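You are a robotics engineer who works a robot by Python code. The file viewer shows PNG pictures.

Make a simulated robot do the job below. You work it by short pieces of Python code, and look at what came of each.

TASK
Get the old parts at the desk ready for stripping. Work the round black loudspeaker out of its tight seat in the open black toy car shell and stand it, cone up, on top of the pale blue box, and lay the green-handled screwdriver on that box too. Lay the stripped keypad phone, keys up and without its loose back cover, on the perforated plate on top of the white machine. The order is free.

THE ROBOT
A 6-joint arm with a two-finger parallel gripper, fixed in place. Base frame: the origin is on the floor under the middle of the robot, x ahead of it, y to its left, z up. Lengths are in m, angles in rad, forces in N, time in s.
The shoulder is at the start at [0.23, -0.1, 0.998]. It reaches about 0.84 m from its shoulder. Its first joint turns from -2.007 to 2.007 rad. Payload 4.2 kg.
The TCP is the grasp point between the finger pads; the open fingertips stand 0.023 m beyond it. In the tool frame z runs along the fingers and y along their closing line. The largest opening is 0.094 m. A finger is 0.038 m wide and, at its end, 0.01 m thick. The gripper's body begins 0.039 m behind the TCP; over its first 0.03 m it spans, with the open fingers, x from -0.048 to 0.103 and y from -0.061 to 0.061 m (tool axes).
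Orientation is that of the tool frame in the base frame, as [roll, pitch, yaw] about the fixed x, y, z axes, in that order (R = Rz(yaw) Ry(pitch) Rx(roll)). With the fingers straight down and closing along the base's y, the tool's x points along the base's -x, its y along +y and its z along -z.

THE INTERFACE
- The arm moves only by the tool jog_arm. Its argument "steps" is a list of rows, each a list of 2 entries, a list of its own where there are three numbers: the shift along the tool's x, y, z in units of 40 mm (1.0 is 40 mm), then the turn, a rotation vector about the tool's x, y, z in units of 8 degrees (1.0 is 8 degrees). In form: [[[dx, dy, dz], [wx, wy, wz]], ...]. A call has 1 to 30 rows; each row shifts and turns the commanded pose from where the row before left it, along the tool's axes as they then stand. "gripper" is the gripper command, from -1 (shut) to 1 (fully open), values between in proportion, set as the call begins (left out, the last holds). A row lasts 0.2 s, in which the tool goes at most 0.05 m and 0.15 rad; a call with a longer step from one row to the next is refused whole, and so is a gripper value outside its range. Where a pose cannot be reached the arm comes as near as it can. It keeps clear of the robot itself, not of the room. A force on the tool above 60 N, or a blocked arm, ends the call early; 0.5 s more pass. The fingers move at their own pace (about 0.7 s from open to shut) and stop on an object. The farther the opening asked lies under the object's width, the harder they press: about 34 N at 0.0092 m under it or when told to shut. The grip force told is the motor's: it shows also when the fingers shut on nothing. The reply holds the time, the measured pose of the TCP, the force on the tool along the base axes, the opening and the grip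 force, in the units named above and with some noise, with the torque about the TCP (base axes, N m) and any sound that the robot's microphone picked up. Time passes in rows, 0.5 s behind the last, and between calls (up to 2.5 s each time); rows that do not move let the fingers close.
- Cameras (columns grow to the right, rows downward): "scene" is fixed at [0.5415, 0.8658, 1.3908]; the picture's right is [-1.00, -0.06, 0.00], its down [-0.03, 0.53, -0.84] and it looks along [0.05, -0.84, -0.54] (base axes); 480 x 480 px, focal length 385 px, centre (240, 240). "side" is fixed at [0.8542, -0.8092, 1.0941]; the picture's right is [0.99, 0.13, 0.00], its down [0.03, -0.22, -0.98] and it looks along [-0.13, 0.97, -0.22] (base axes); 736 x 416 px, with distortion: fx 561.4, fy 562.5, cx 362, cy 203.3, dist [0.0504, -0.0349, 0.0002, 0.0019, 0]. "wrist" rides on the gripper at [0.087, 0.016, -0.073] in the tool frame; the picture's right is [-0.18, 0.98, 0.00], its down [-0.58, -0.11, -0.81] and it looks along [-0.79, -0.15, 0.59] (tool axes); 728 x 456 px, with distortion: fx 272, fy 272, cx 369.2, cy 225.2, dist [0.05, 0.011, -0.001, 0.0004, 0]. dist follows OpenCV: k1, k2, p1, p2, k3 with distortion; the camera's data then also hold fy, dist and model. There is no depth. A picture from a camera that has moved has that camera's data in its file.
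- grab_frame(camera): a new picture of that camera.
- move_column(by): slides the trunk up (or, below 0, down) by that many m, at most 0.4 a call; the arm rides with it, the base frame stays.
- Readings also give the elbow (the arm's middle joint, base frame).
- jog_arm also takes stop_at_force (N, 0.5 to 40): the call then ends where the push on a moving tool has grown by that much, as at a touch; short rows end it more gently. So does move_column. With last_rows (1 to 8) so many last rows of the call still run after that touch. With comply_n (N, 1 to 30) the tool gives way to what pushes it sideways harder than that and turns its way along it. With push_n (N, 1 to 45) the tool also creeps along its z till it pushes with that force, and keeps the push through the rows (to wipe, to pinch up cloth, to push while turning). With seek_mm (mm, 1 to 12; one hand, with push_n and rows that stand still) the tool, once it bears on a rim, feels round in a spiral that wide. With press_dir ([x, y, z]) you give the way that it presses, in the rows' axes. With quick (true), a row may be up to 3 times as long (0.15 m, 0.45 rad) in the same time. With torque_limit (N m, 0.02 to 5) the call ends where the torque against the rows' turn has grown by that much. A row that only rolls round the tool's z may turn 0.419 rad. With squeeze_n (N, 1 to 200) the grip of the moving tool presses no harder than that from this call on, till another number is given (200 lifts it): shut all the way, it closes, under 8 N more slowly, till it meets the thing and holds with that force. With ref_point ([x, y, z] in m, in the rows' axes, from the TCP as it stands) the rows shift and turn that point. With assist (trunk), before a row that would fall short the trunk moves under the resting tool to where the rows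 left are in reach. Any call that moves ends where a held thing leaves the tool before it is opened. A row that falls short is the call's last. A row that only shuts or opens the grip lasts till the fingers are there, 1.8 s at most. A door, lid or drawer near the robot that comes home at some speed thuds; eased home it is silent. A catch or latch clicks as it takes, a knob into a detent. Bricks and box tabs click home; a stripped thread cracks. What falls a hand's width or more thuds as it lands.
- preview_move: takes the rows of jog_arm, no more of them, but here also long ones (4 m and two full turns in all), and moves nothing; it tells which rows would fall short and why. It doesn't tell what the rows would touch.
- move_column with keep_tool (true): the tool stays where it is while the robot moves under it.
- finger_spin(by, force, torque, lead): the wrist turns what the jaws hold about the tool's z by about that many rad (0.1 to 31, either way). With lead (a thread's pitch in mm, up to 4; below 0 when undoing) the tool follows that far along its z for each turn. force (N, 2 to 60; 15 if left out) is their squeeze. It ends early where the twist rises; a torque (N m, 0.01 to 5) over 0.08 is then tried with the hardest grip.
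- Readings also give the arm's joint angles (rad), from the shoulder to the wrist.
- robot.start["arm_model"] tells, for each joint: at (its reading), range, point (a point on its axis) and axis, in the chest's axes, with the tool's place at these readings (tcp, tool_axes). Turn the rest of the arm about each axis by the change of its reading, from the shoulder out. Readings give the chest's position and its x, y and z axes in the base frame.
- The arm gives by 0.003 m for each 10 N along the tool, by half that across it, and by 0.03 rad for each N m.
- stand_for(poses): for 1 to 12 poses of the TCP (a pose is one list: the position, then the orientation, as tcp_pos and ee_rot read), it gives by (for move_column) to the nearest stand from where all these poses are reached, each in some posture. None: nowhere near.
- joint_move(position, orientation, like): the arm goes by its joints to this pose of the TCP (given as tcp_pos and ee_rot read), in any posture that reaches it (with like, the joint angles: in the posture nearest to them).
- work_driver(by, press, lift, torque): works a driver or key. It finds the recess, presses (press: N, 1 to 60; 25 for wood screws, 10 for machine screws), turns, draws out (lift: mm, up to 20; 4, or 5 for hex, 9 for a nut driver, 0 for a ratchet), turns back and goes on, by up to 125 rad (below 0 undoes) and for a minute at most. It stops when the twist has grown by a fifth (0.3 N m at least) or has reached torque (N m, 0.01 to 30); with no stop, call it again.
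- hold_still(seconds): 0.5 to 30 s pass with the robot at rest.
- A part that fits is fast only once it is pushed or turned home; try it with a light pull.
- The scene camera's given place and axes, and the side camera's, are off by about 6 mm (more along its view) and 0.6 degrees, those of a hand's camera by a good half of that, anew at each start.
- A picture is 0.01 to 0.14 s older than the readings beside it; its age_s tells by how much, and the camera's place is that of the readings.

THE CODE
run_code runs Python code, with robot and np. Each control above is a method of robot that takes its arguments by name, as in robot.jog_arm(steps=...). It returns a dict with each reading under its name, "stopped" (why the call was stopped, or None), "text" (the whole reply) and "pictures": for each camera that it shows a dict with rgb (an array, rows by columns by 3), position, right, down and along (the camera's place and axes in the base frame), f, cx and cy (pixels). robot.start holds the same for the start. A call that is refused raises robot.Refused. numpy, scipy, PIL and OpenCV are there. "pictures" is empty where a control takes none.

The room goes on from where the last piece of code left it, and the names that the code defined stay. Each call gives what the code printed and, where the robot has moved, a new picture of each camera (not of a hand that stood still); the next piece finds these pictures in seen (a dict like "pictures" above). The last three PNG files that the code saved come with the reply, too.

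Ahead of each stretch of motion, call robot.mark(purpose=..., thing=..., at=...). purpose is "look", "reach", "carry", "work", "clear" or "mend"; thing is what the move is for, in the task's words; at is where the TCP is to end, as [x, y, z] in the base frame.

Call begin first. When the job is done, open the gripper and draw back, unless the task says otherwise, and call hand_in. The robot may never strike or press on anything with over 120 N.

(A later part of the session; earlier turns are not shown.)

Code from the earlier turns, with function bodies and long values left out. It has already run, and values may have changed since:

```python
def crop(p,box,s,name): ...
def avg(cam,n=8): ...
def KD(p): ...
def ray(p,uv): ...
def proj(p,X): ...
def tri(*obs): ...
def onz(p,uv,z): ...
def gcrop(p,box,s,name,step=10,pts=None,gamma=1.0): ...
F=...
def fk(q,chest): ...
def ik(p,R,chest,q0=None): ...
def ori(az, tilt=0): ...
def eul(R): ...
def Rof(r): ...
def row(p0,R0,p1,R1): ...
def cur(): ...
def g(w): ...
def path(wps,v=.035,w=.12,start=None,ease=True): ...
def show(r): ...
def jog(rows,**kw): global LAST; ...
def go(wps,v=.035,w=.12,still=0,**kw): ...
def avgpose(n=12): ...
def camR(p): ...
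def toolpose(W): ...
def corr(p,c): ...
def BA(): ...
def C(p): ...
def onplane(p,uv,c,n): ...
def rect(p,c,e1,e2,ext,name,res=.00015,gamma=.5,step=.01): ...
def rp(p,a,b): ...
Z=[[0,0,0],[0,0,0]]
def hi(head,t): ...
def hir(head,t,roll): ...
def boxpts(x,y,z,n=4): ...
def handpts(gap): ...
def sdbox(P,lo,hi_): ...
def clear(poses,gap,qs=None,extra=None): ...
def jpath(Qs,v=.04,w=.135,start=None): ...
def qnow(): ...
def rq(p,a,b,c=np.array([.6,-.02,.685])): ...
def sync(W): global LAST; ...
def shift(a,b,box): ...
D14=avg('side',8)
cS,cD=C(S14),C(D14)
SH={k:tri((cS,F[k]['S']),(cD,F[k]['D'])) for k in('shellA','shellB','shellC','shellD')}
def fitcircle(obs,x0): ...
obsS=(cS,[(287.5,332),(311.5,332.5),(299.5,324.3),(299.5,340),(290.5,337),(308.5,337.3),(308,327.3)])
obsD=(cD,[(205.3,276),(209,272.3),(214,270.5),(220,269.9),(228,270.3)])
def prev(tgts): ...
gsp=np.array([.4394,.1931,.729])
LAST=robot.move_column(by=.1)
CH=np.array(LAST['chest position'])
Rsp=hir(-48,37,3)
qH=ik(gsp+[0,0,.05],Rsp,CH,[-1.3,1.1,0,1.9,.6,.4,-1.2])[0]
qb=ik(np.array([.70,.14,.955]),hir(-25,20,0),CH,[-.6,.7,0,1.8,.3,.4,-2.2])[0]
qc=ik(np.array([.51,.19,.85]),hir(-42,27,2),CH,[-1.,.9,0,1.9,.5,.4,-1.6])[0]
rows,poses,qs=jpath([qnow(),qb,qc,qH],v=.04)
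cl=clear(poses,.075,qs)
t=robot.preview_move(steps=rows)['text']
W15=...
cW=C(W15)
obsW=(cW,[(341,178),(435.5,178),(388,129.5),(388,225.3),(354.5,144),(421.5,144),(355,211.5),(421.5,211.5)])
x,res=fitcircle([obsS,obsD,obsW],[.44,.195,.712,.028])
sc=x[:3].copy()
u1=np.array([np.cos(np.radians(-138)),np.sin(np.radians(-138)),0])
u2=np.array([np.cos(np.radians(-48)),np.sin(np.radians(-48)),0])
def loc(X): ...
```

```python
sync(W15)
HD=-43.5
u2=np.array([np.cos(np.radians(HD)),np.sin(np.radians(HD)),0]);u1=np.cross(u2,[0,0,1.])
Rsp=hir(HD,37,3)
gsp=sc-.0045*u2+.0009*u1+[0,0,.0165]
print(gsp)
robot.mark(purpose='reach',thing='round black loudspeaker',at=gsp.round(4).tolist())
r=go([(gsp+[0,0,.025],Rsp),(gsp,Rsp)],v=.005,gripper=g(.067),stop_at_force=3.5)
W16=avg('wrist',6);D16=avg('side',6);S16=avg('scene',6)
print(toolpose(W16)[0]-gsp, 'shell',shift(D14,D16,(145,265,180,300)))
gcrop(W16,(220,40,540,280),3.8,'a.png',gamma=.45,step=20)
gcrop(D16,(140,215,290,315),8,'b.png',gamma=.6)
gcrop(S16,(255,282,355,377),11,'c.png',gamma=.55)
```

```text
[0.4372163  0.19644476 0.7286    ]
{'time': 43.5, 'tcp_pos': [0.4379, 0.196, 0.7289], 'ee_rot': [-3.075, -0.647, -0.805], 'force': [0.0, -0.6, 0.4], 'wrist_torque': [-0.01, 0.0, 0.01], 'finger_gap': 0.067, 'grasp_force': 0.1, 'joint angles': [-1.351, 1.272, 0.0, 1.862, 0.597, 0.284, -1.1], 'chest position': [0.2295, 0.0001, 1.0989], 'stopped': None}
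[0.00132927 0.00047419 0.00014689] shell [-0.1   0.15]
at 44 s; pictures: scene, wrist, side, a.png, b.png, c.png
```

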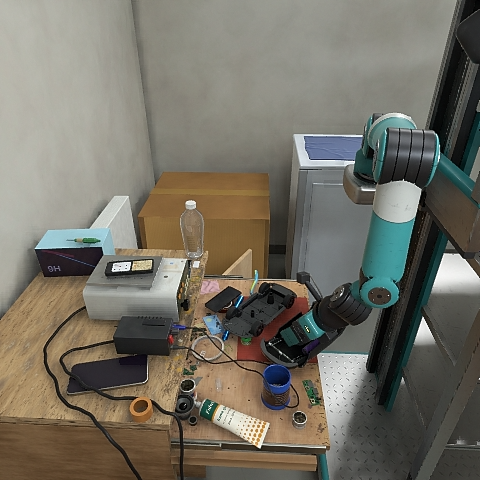

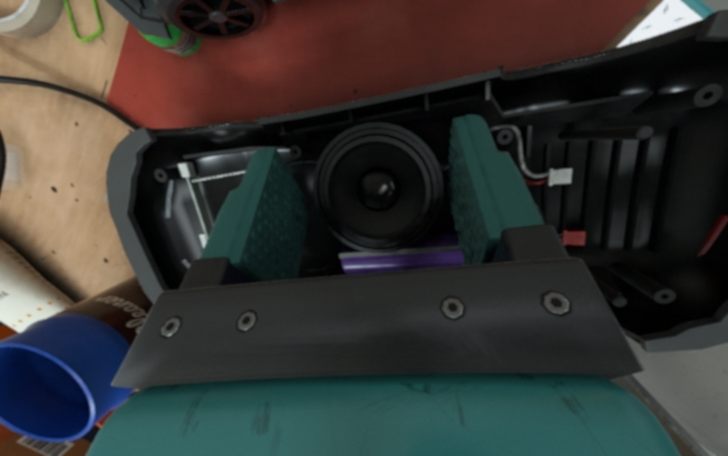

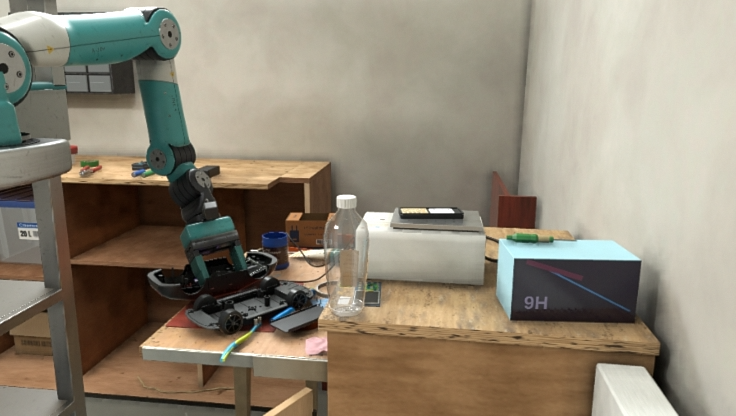

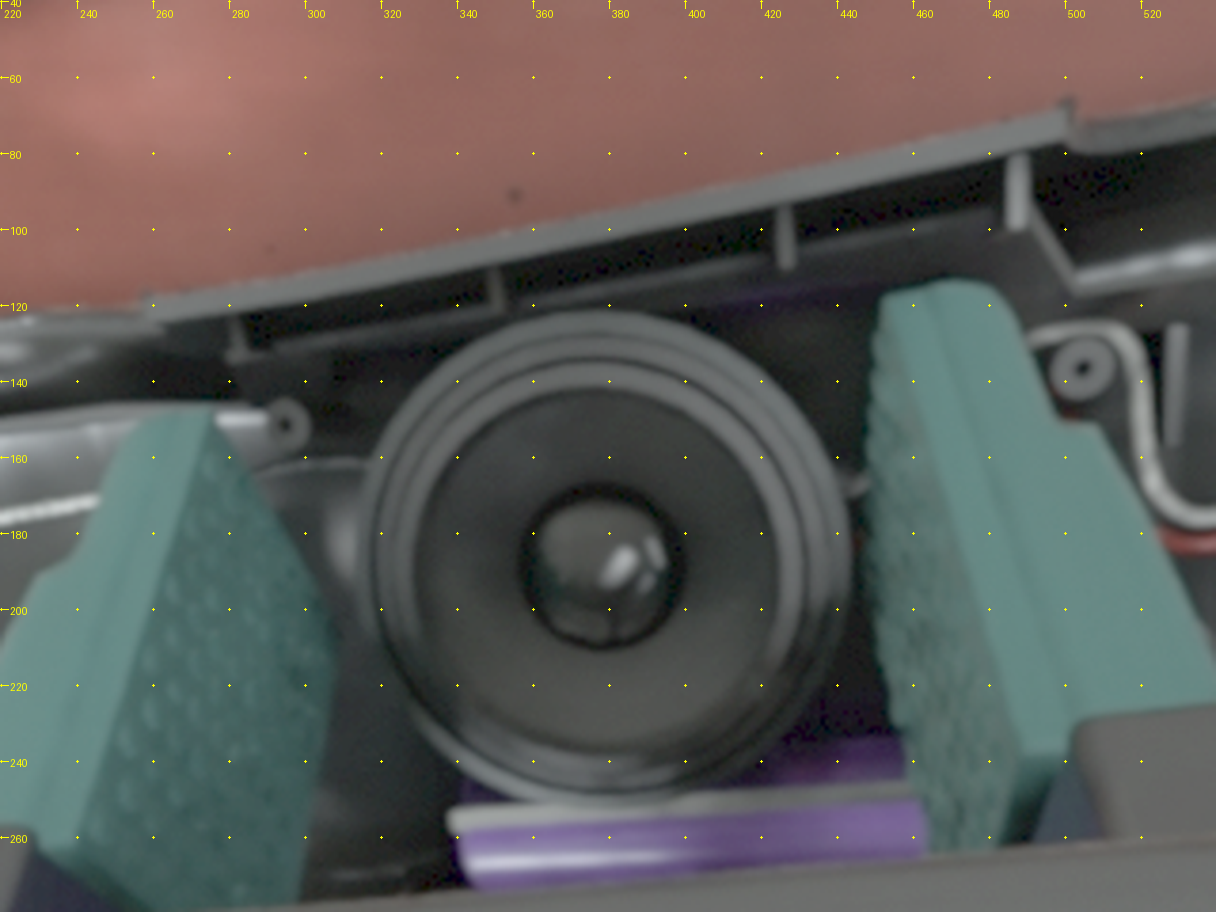

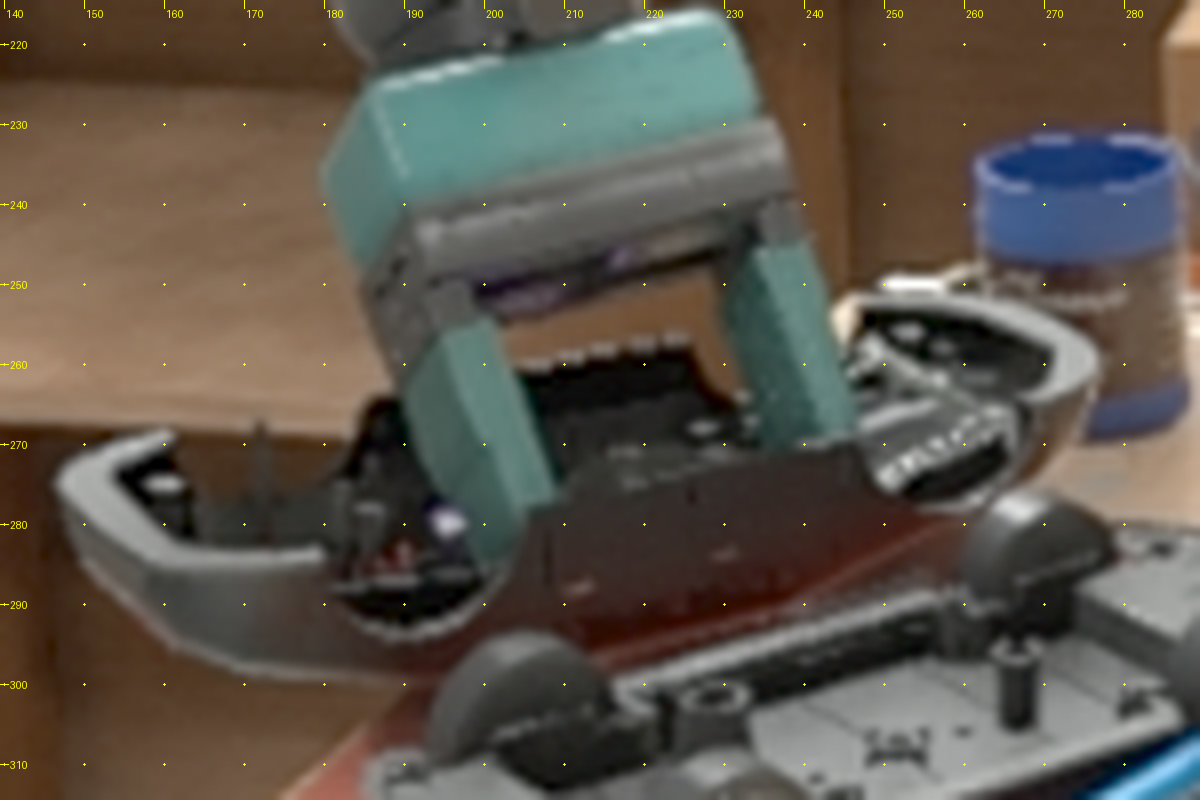

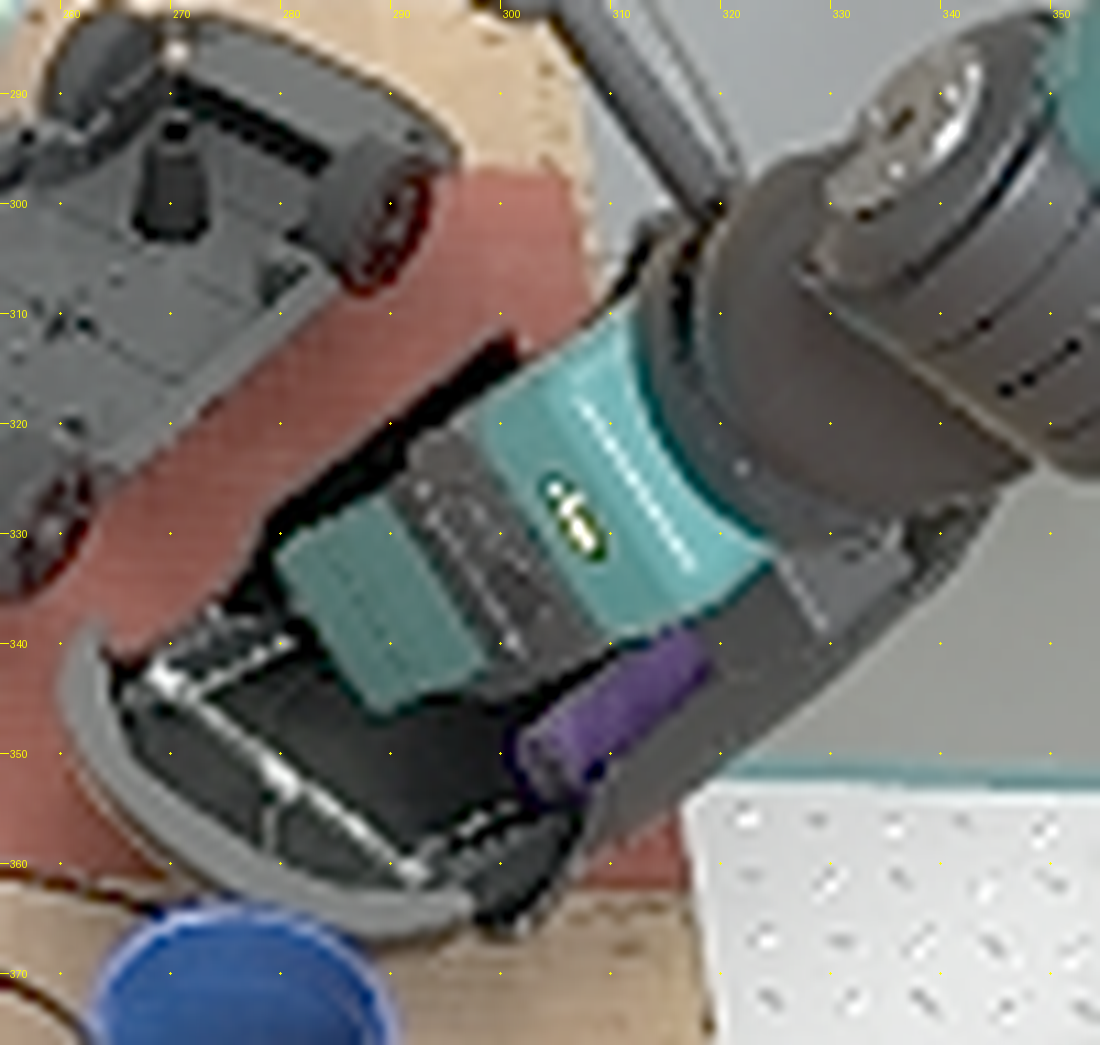

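```python
jog([Z]*3,gripper=-1,squeeze_n=30)
W17=avg('wrist',6);D17=avg('side',6)
robot.mark(purpose='work',thing='round black loudspeaker',at=(gsp+[0,0,.03]).round(4).tolist())
p,R=cur()
up=lambda d,R: [(R.T@[0,0,d]/.04).tolist(),[0,0,0]]
jog([up(.001,R)]*5+[Z]*3)
W18=avg('wrist',6);D18=avg('side',6);S18=avg('scene',6)
def shell(Da,Db): return shift(Da,Db,(145,265,180,300)),shift(Da,Db,(248,254,274,278))
print('shell px',shell(D16,D17),shell(D17,D18),toolpose(W18)[0]-toolpose(W17)[0])
gcrop(W17,(220,40,540,280),3.8,'a.png',gamma=.45,step=20)
gcrop(W18,(220,40,540,280),3.8,'b.png',gamma=.45,step=20)
gcrop(D18,(140,215,290,315),8,'c.png',gamma=.6)
```

```text
{'time': 44.5, 'tcp_pos': [0.4378, 0.1956, 0.7288], 'ee_rot': [-3.075, -0.647, -0.803], 'force': [0.3, -0.5, 1.5], 'wrist_torque': [-0.02, 0.03, -0.03], 'finger_gap': 0.0554, 'grasp_force': 30.4, 'joint angles': [-1.351, 1.274, 0.0, 1.862, 0.597, 0.283, -1.1], 'chest position': [0.2295, 0.0001, 1.0989], 'stopped': None}
  > mean force: [-0.12, -0.14, 0.11]
{'time': 46.2, 'tcp_pos': [0.4382, 0.1956, 0.7334], 'ee_rot': [-3.075, -0.647, -0.803], 'force': [0.5, 0.5, -0.3], 'wrist_torque': [0.03, -0.03, -0.03], 'finger_gap': 0.0556, 'grasp_force': 29.6, 'joint angles': [-1.351, 1.258, 0.0, 1.874, 0.597, 0.286, -1.101], 'chest position': [0.2295, 0.0001, 1.0989], 'stopped': None}
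  > mean force: [0.07, 0.06, -0.19]
shell px (array([-0.01,  0.01], dtype=float32), array([ 0.03, -0.  ], dtype=float32)) (array([-0.  , -0.01], dtype=float32), array([ 0.03, -0.03], dtype=float32)) [-0.00116558 -0.00104713  0.00522055]
at 46 s; pictures: scene, wrist, side, a.png, b.png, c.png
```

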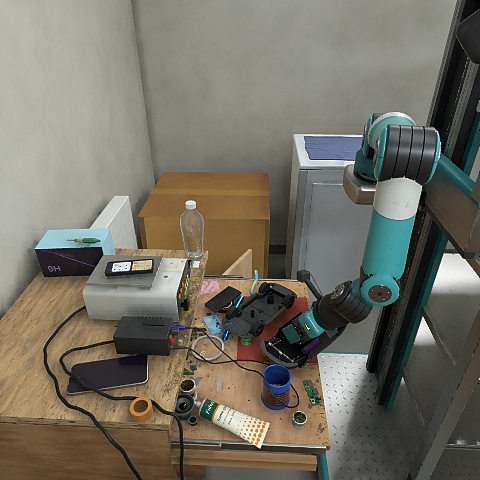

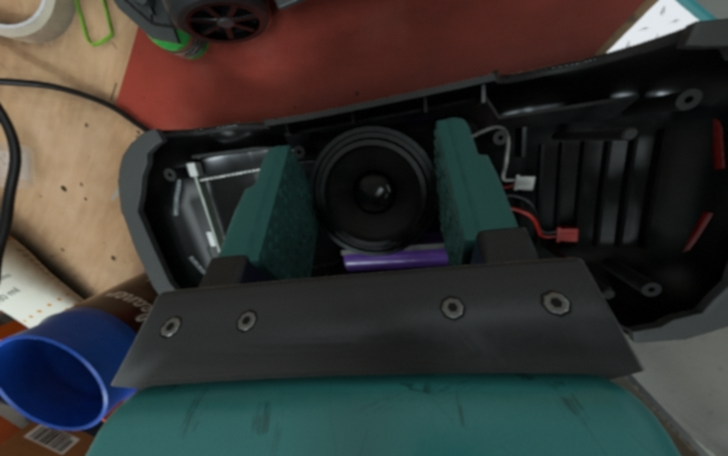

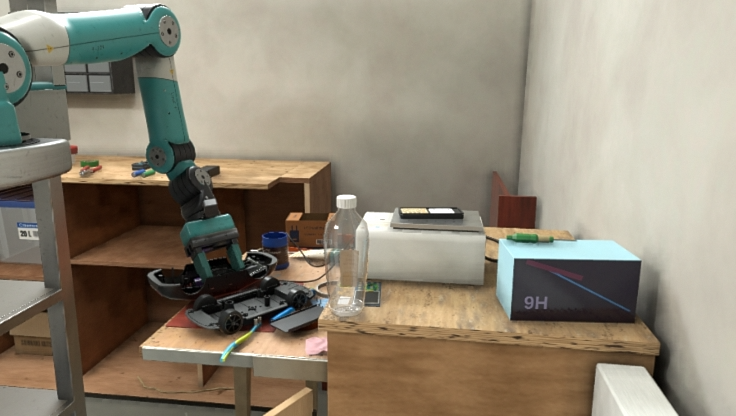

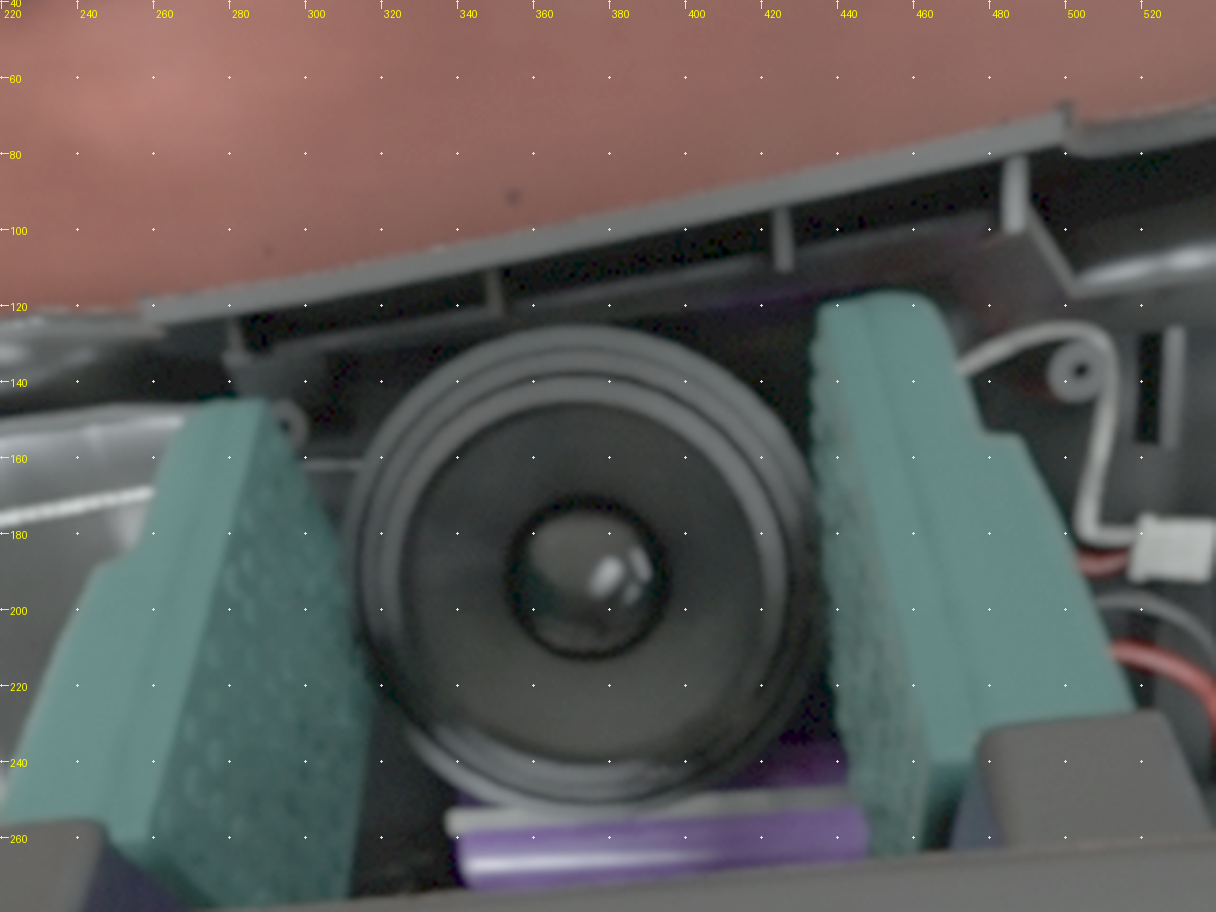

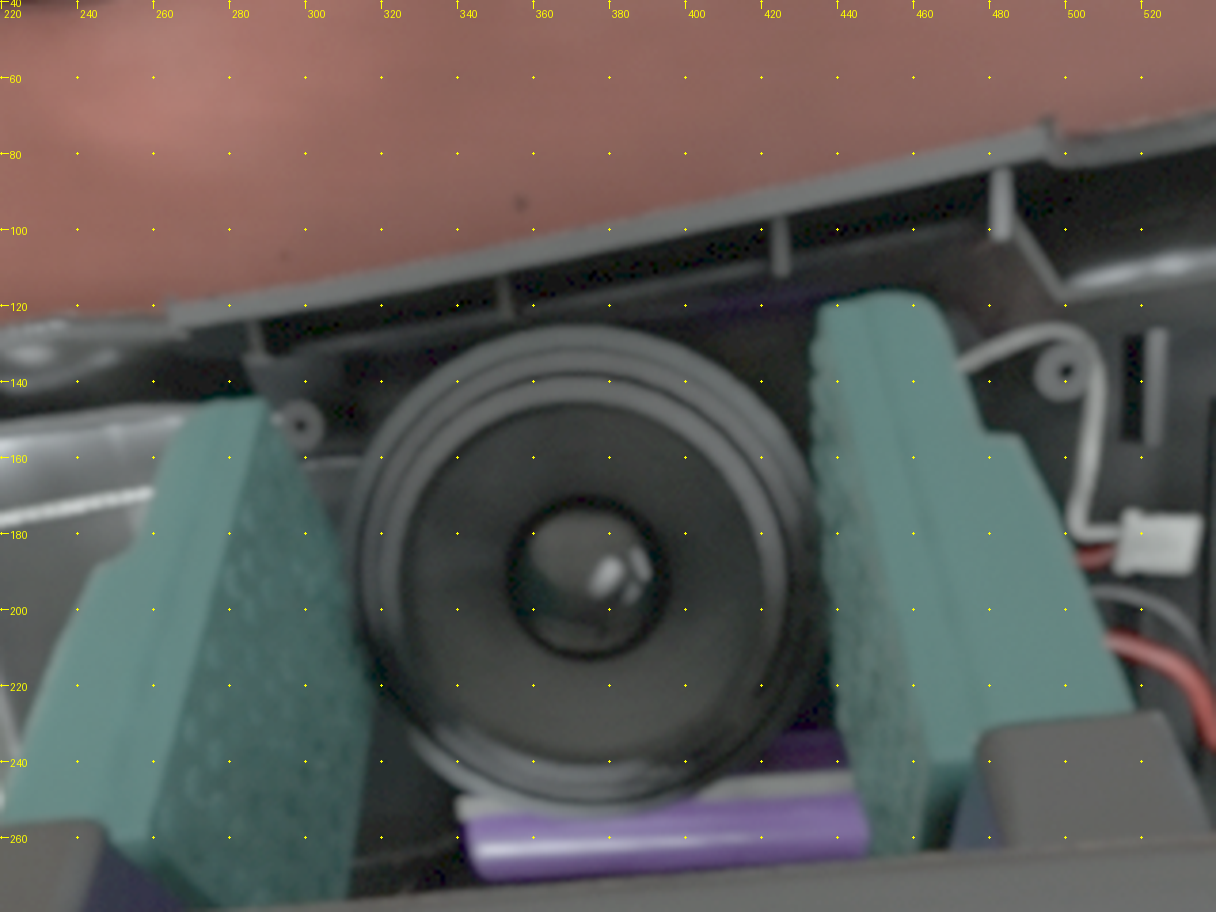

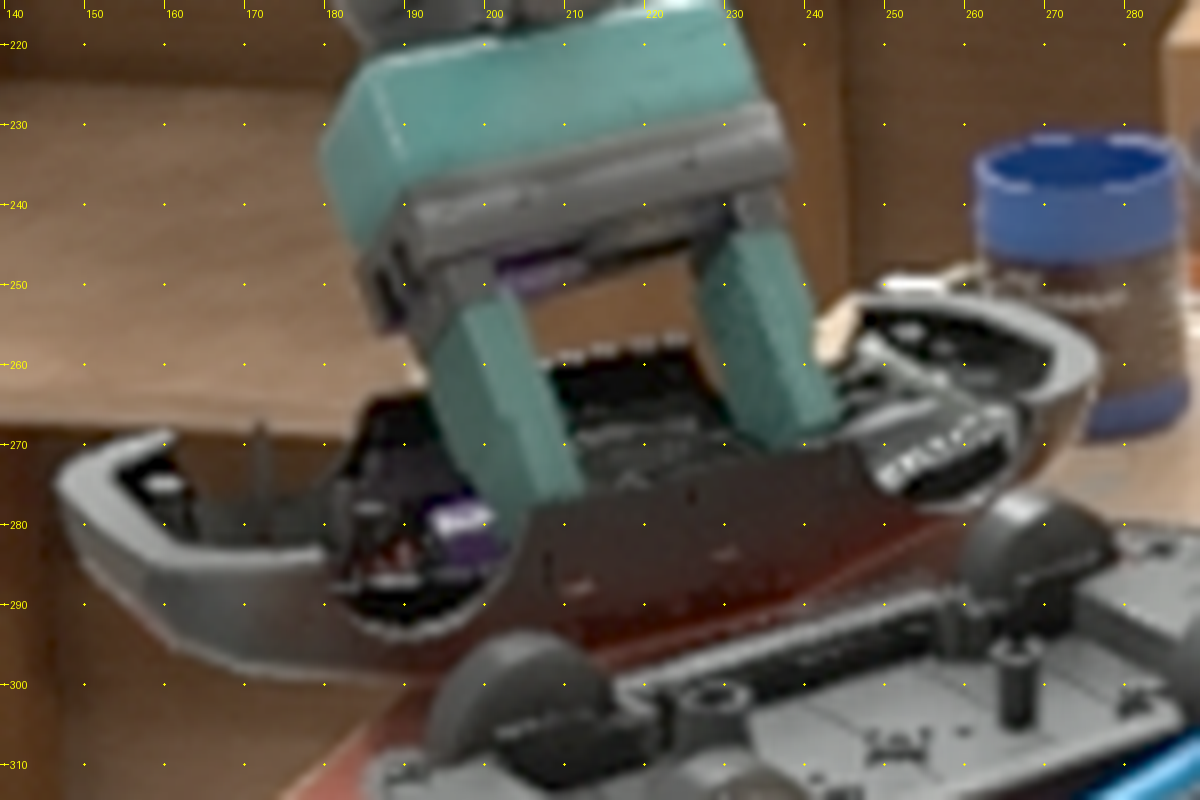

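```python
p,R=cur()
jog([up(.002,R)]*3+[up(.004,R)]*7+[Z]*2,stop_at_force=4)
W19=avg('wrist',6);D19=avg('side',8);S19=avg('scene',8)
print('shell px',shell(D17,D19))
gcrop(W19,(260,40,580,280),3.8,'a.png',gamma=.45,step=20)
gcrop(S19,(255,282,355,377),11,'b.png',gamma=.55)
gcrop(D19,(160,205,280,305),10,'c.png',gamma=.5)
```

```text
{'time': 48.8, 'tcp_pos': [0.4391, 0.1959, 0.7675], 'ee_rot': [-3.075, -0.647, -0.803], 'force': [-0.3, 0.6, -1.2], 'wrist_torque': [0.0, -0.04, -0.01], 'finger_gap': 0.0556, 'grasp_force': 30.0, 'joint angles': [-1.349, 1.162, 0.0, 1.943, 0.602, 0.309, -1.119], 'chest position': [0.2296, 0.0001, 1.0989], 'stopped': None}
  > mean force: [-0.25, -0.02, -0.19]
shell px (array([ 0.04, -0.07], dtype=float32), array([ 0.03, -0.02], dtype=float32))
at 50 s; pictures: scene, wrist, side, a.png, b.png, c.png
```

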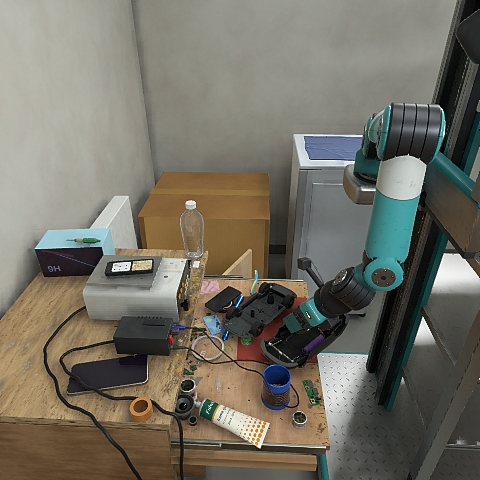

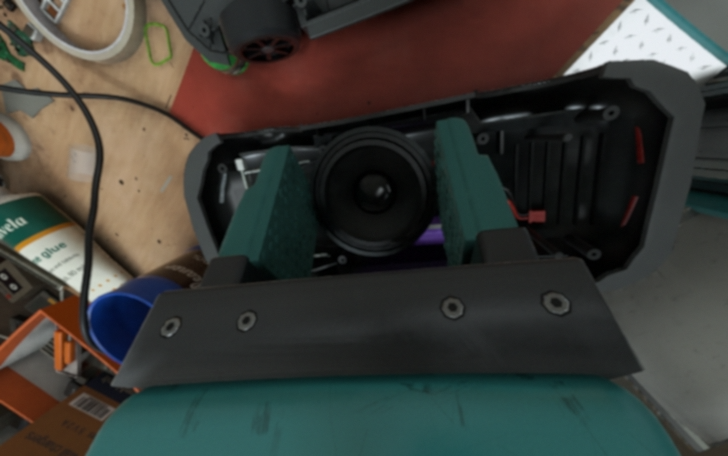

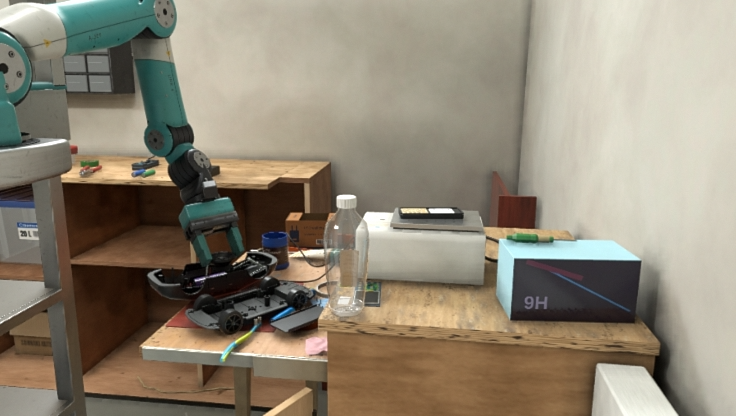

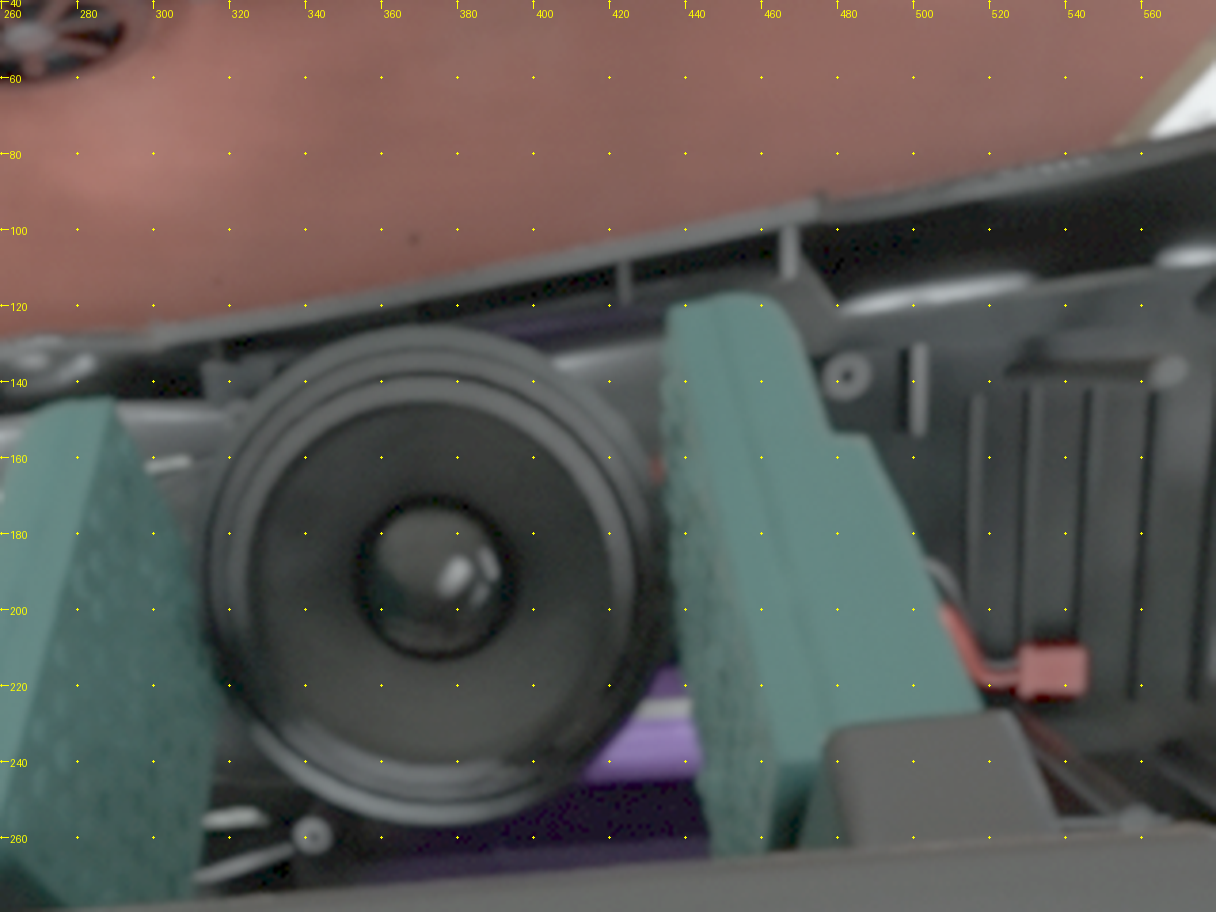

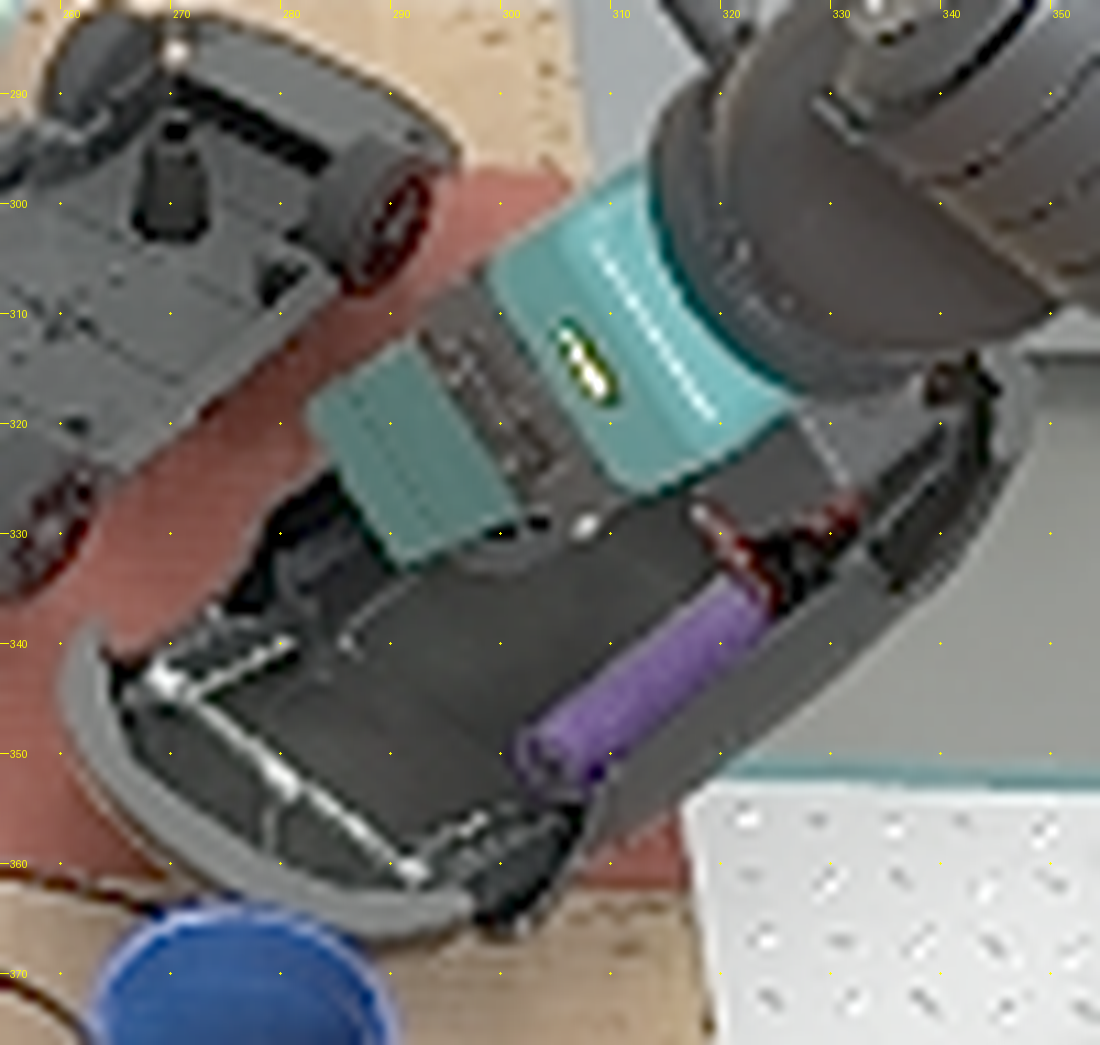

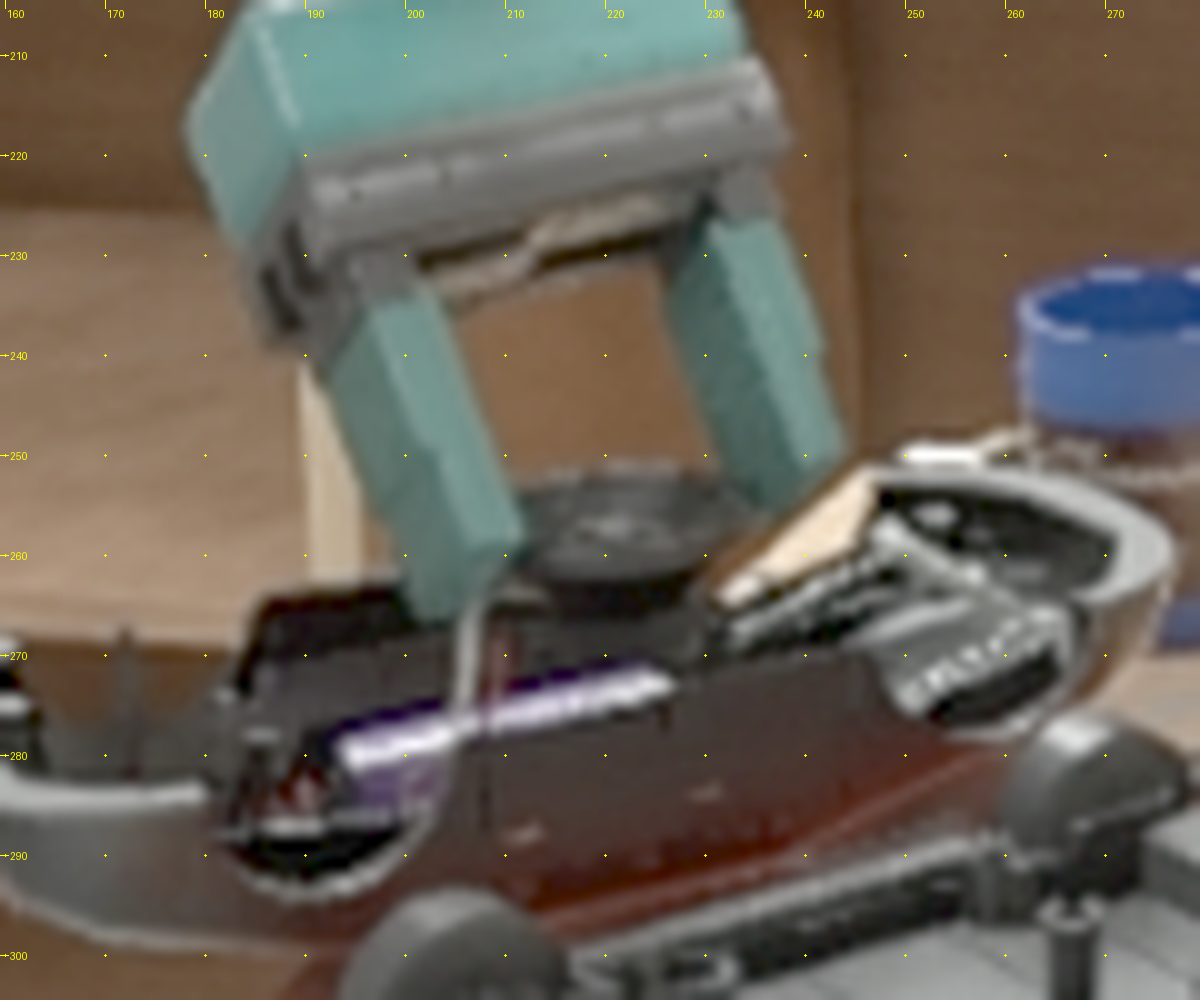

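```python
robot.mark(purpose='carry',thing='round black loudspeaker',at=[.985,-.008,.893])
p,R=cur()
go([(p+[.003,0,.05],R),(p+[.015,-.003,.11],R)],v=.02)
W20=avg('wrist',6);D20=avg('side',8);S20=avg('scene',8)
print('shell px',shell(D17,D20))
gcrop(W20,(260,40,580,280),3.8,'a.png',gamma=.45,step=20)
gcrop(S20,(255,262,355,377),9,'b.png',gamma=.55)
gcrop(D20,(170,160,290,290),9,'c.png',gamma=.6)
```

```text
{'time': 52.3, 'tcp_pos': [0.4511, 0.1943, 0.8682], 'ee_rot': [-3.075, -0.647, -0.803], 'force': [-0.9, 0.4, -1.0], 'wrist_torque': [-0.02, -0.01, 0.0], 'finger_gap': 0.0556, 'grasp_force': 29.9, 'joint angles': [-1.326, 0.888, 0.0, 2.063, 0.641, 0.421, -1.236], 'chest position': [0.2295, 0.0001, 1.0989], 'stopped': None}
  > out of reach, approached as far as the arm can: row 7 (row 7: the arm would meet the robot's body; short by 0.009 m and 0.0 rad)
shell px (array([ 0.08, -0.15], dtype=float32), array([ 0.02, -0.04], dtype=float32))
at 52 s; pictures: scene, wrist, side, a.png, b.png, c.png
```

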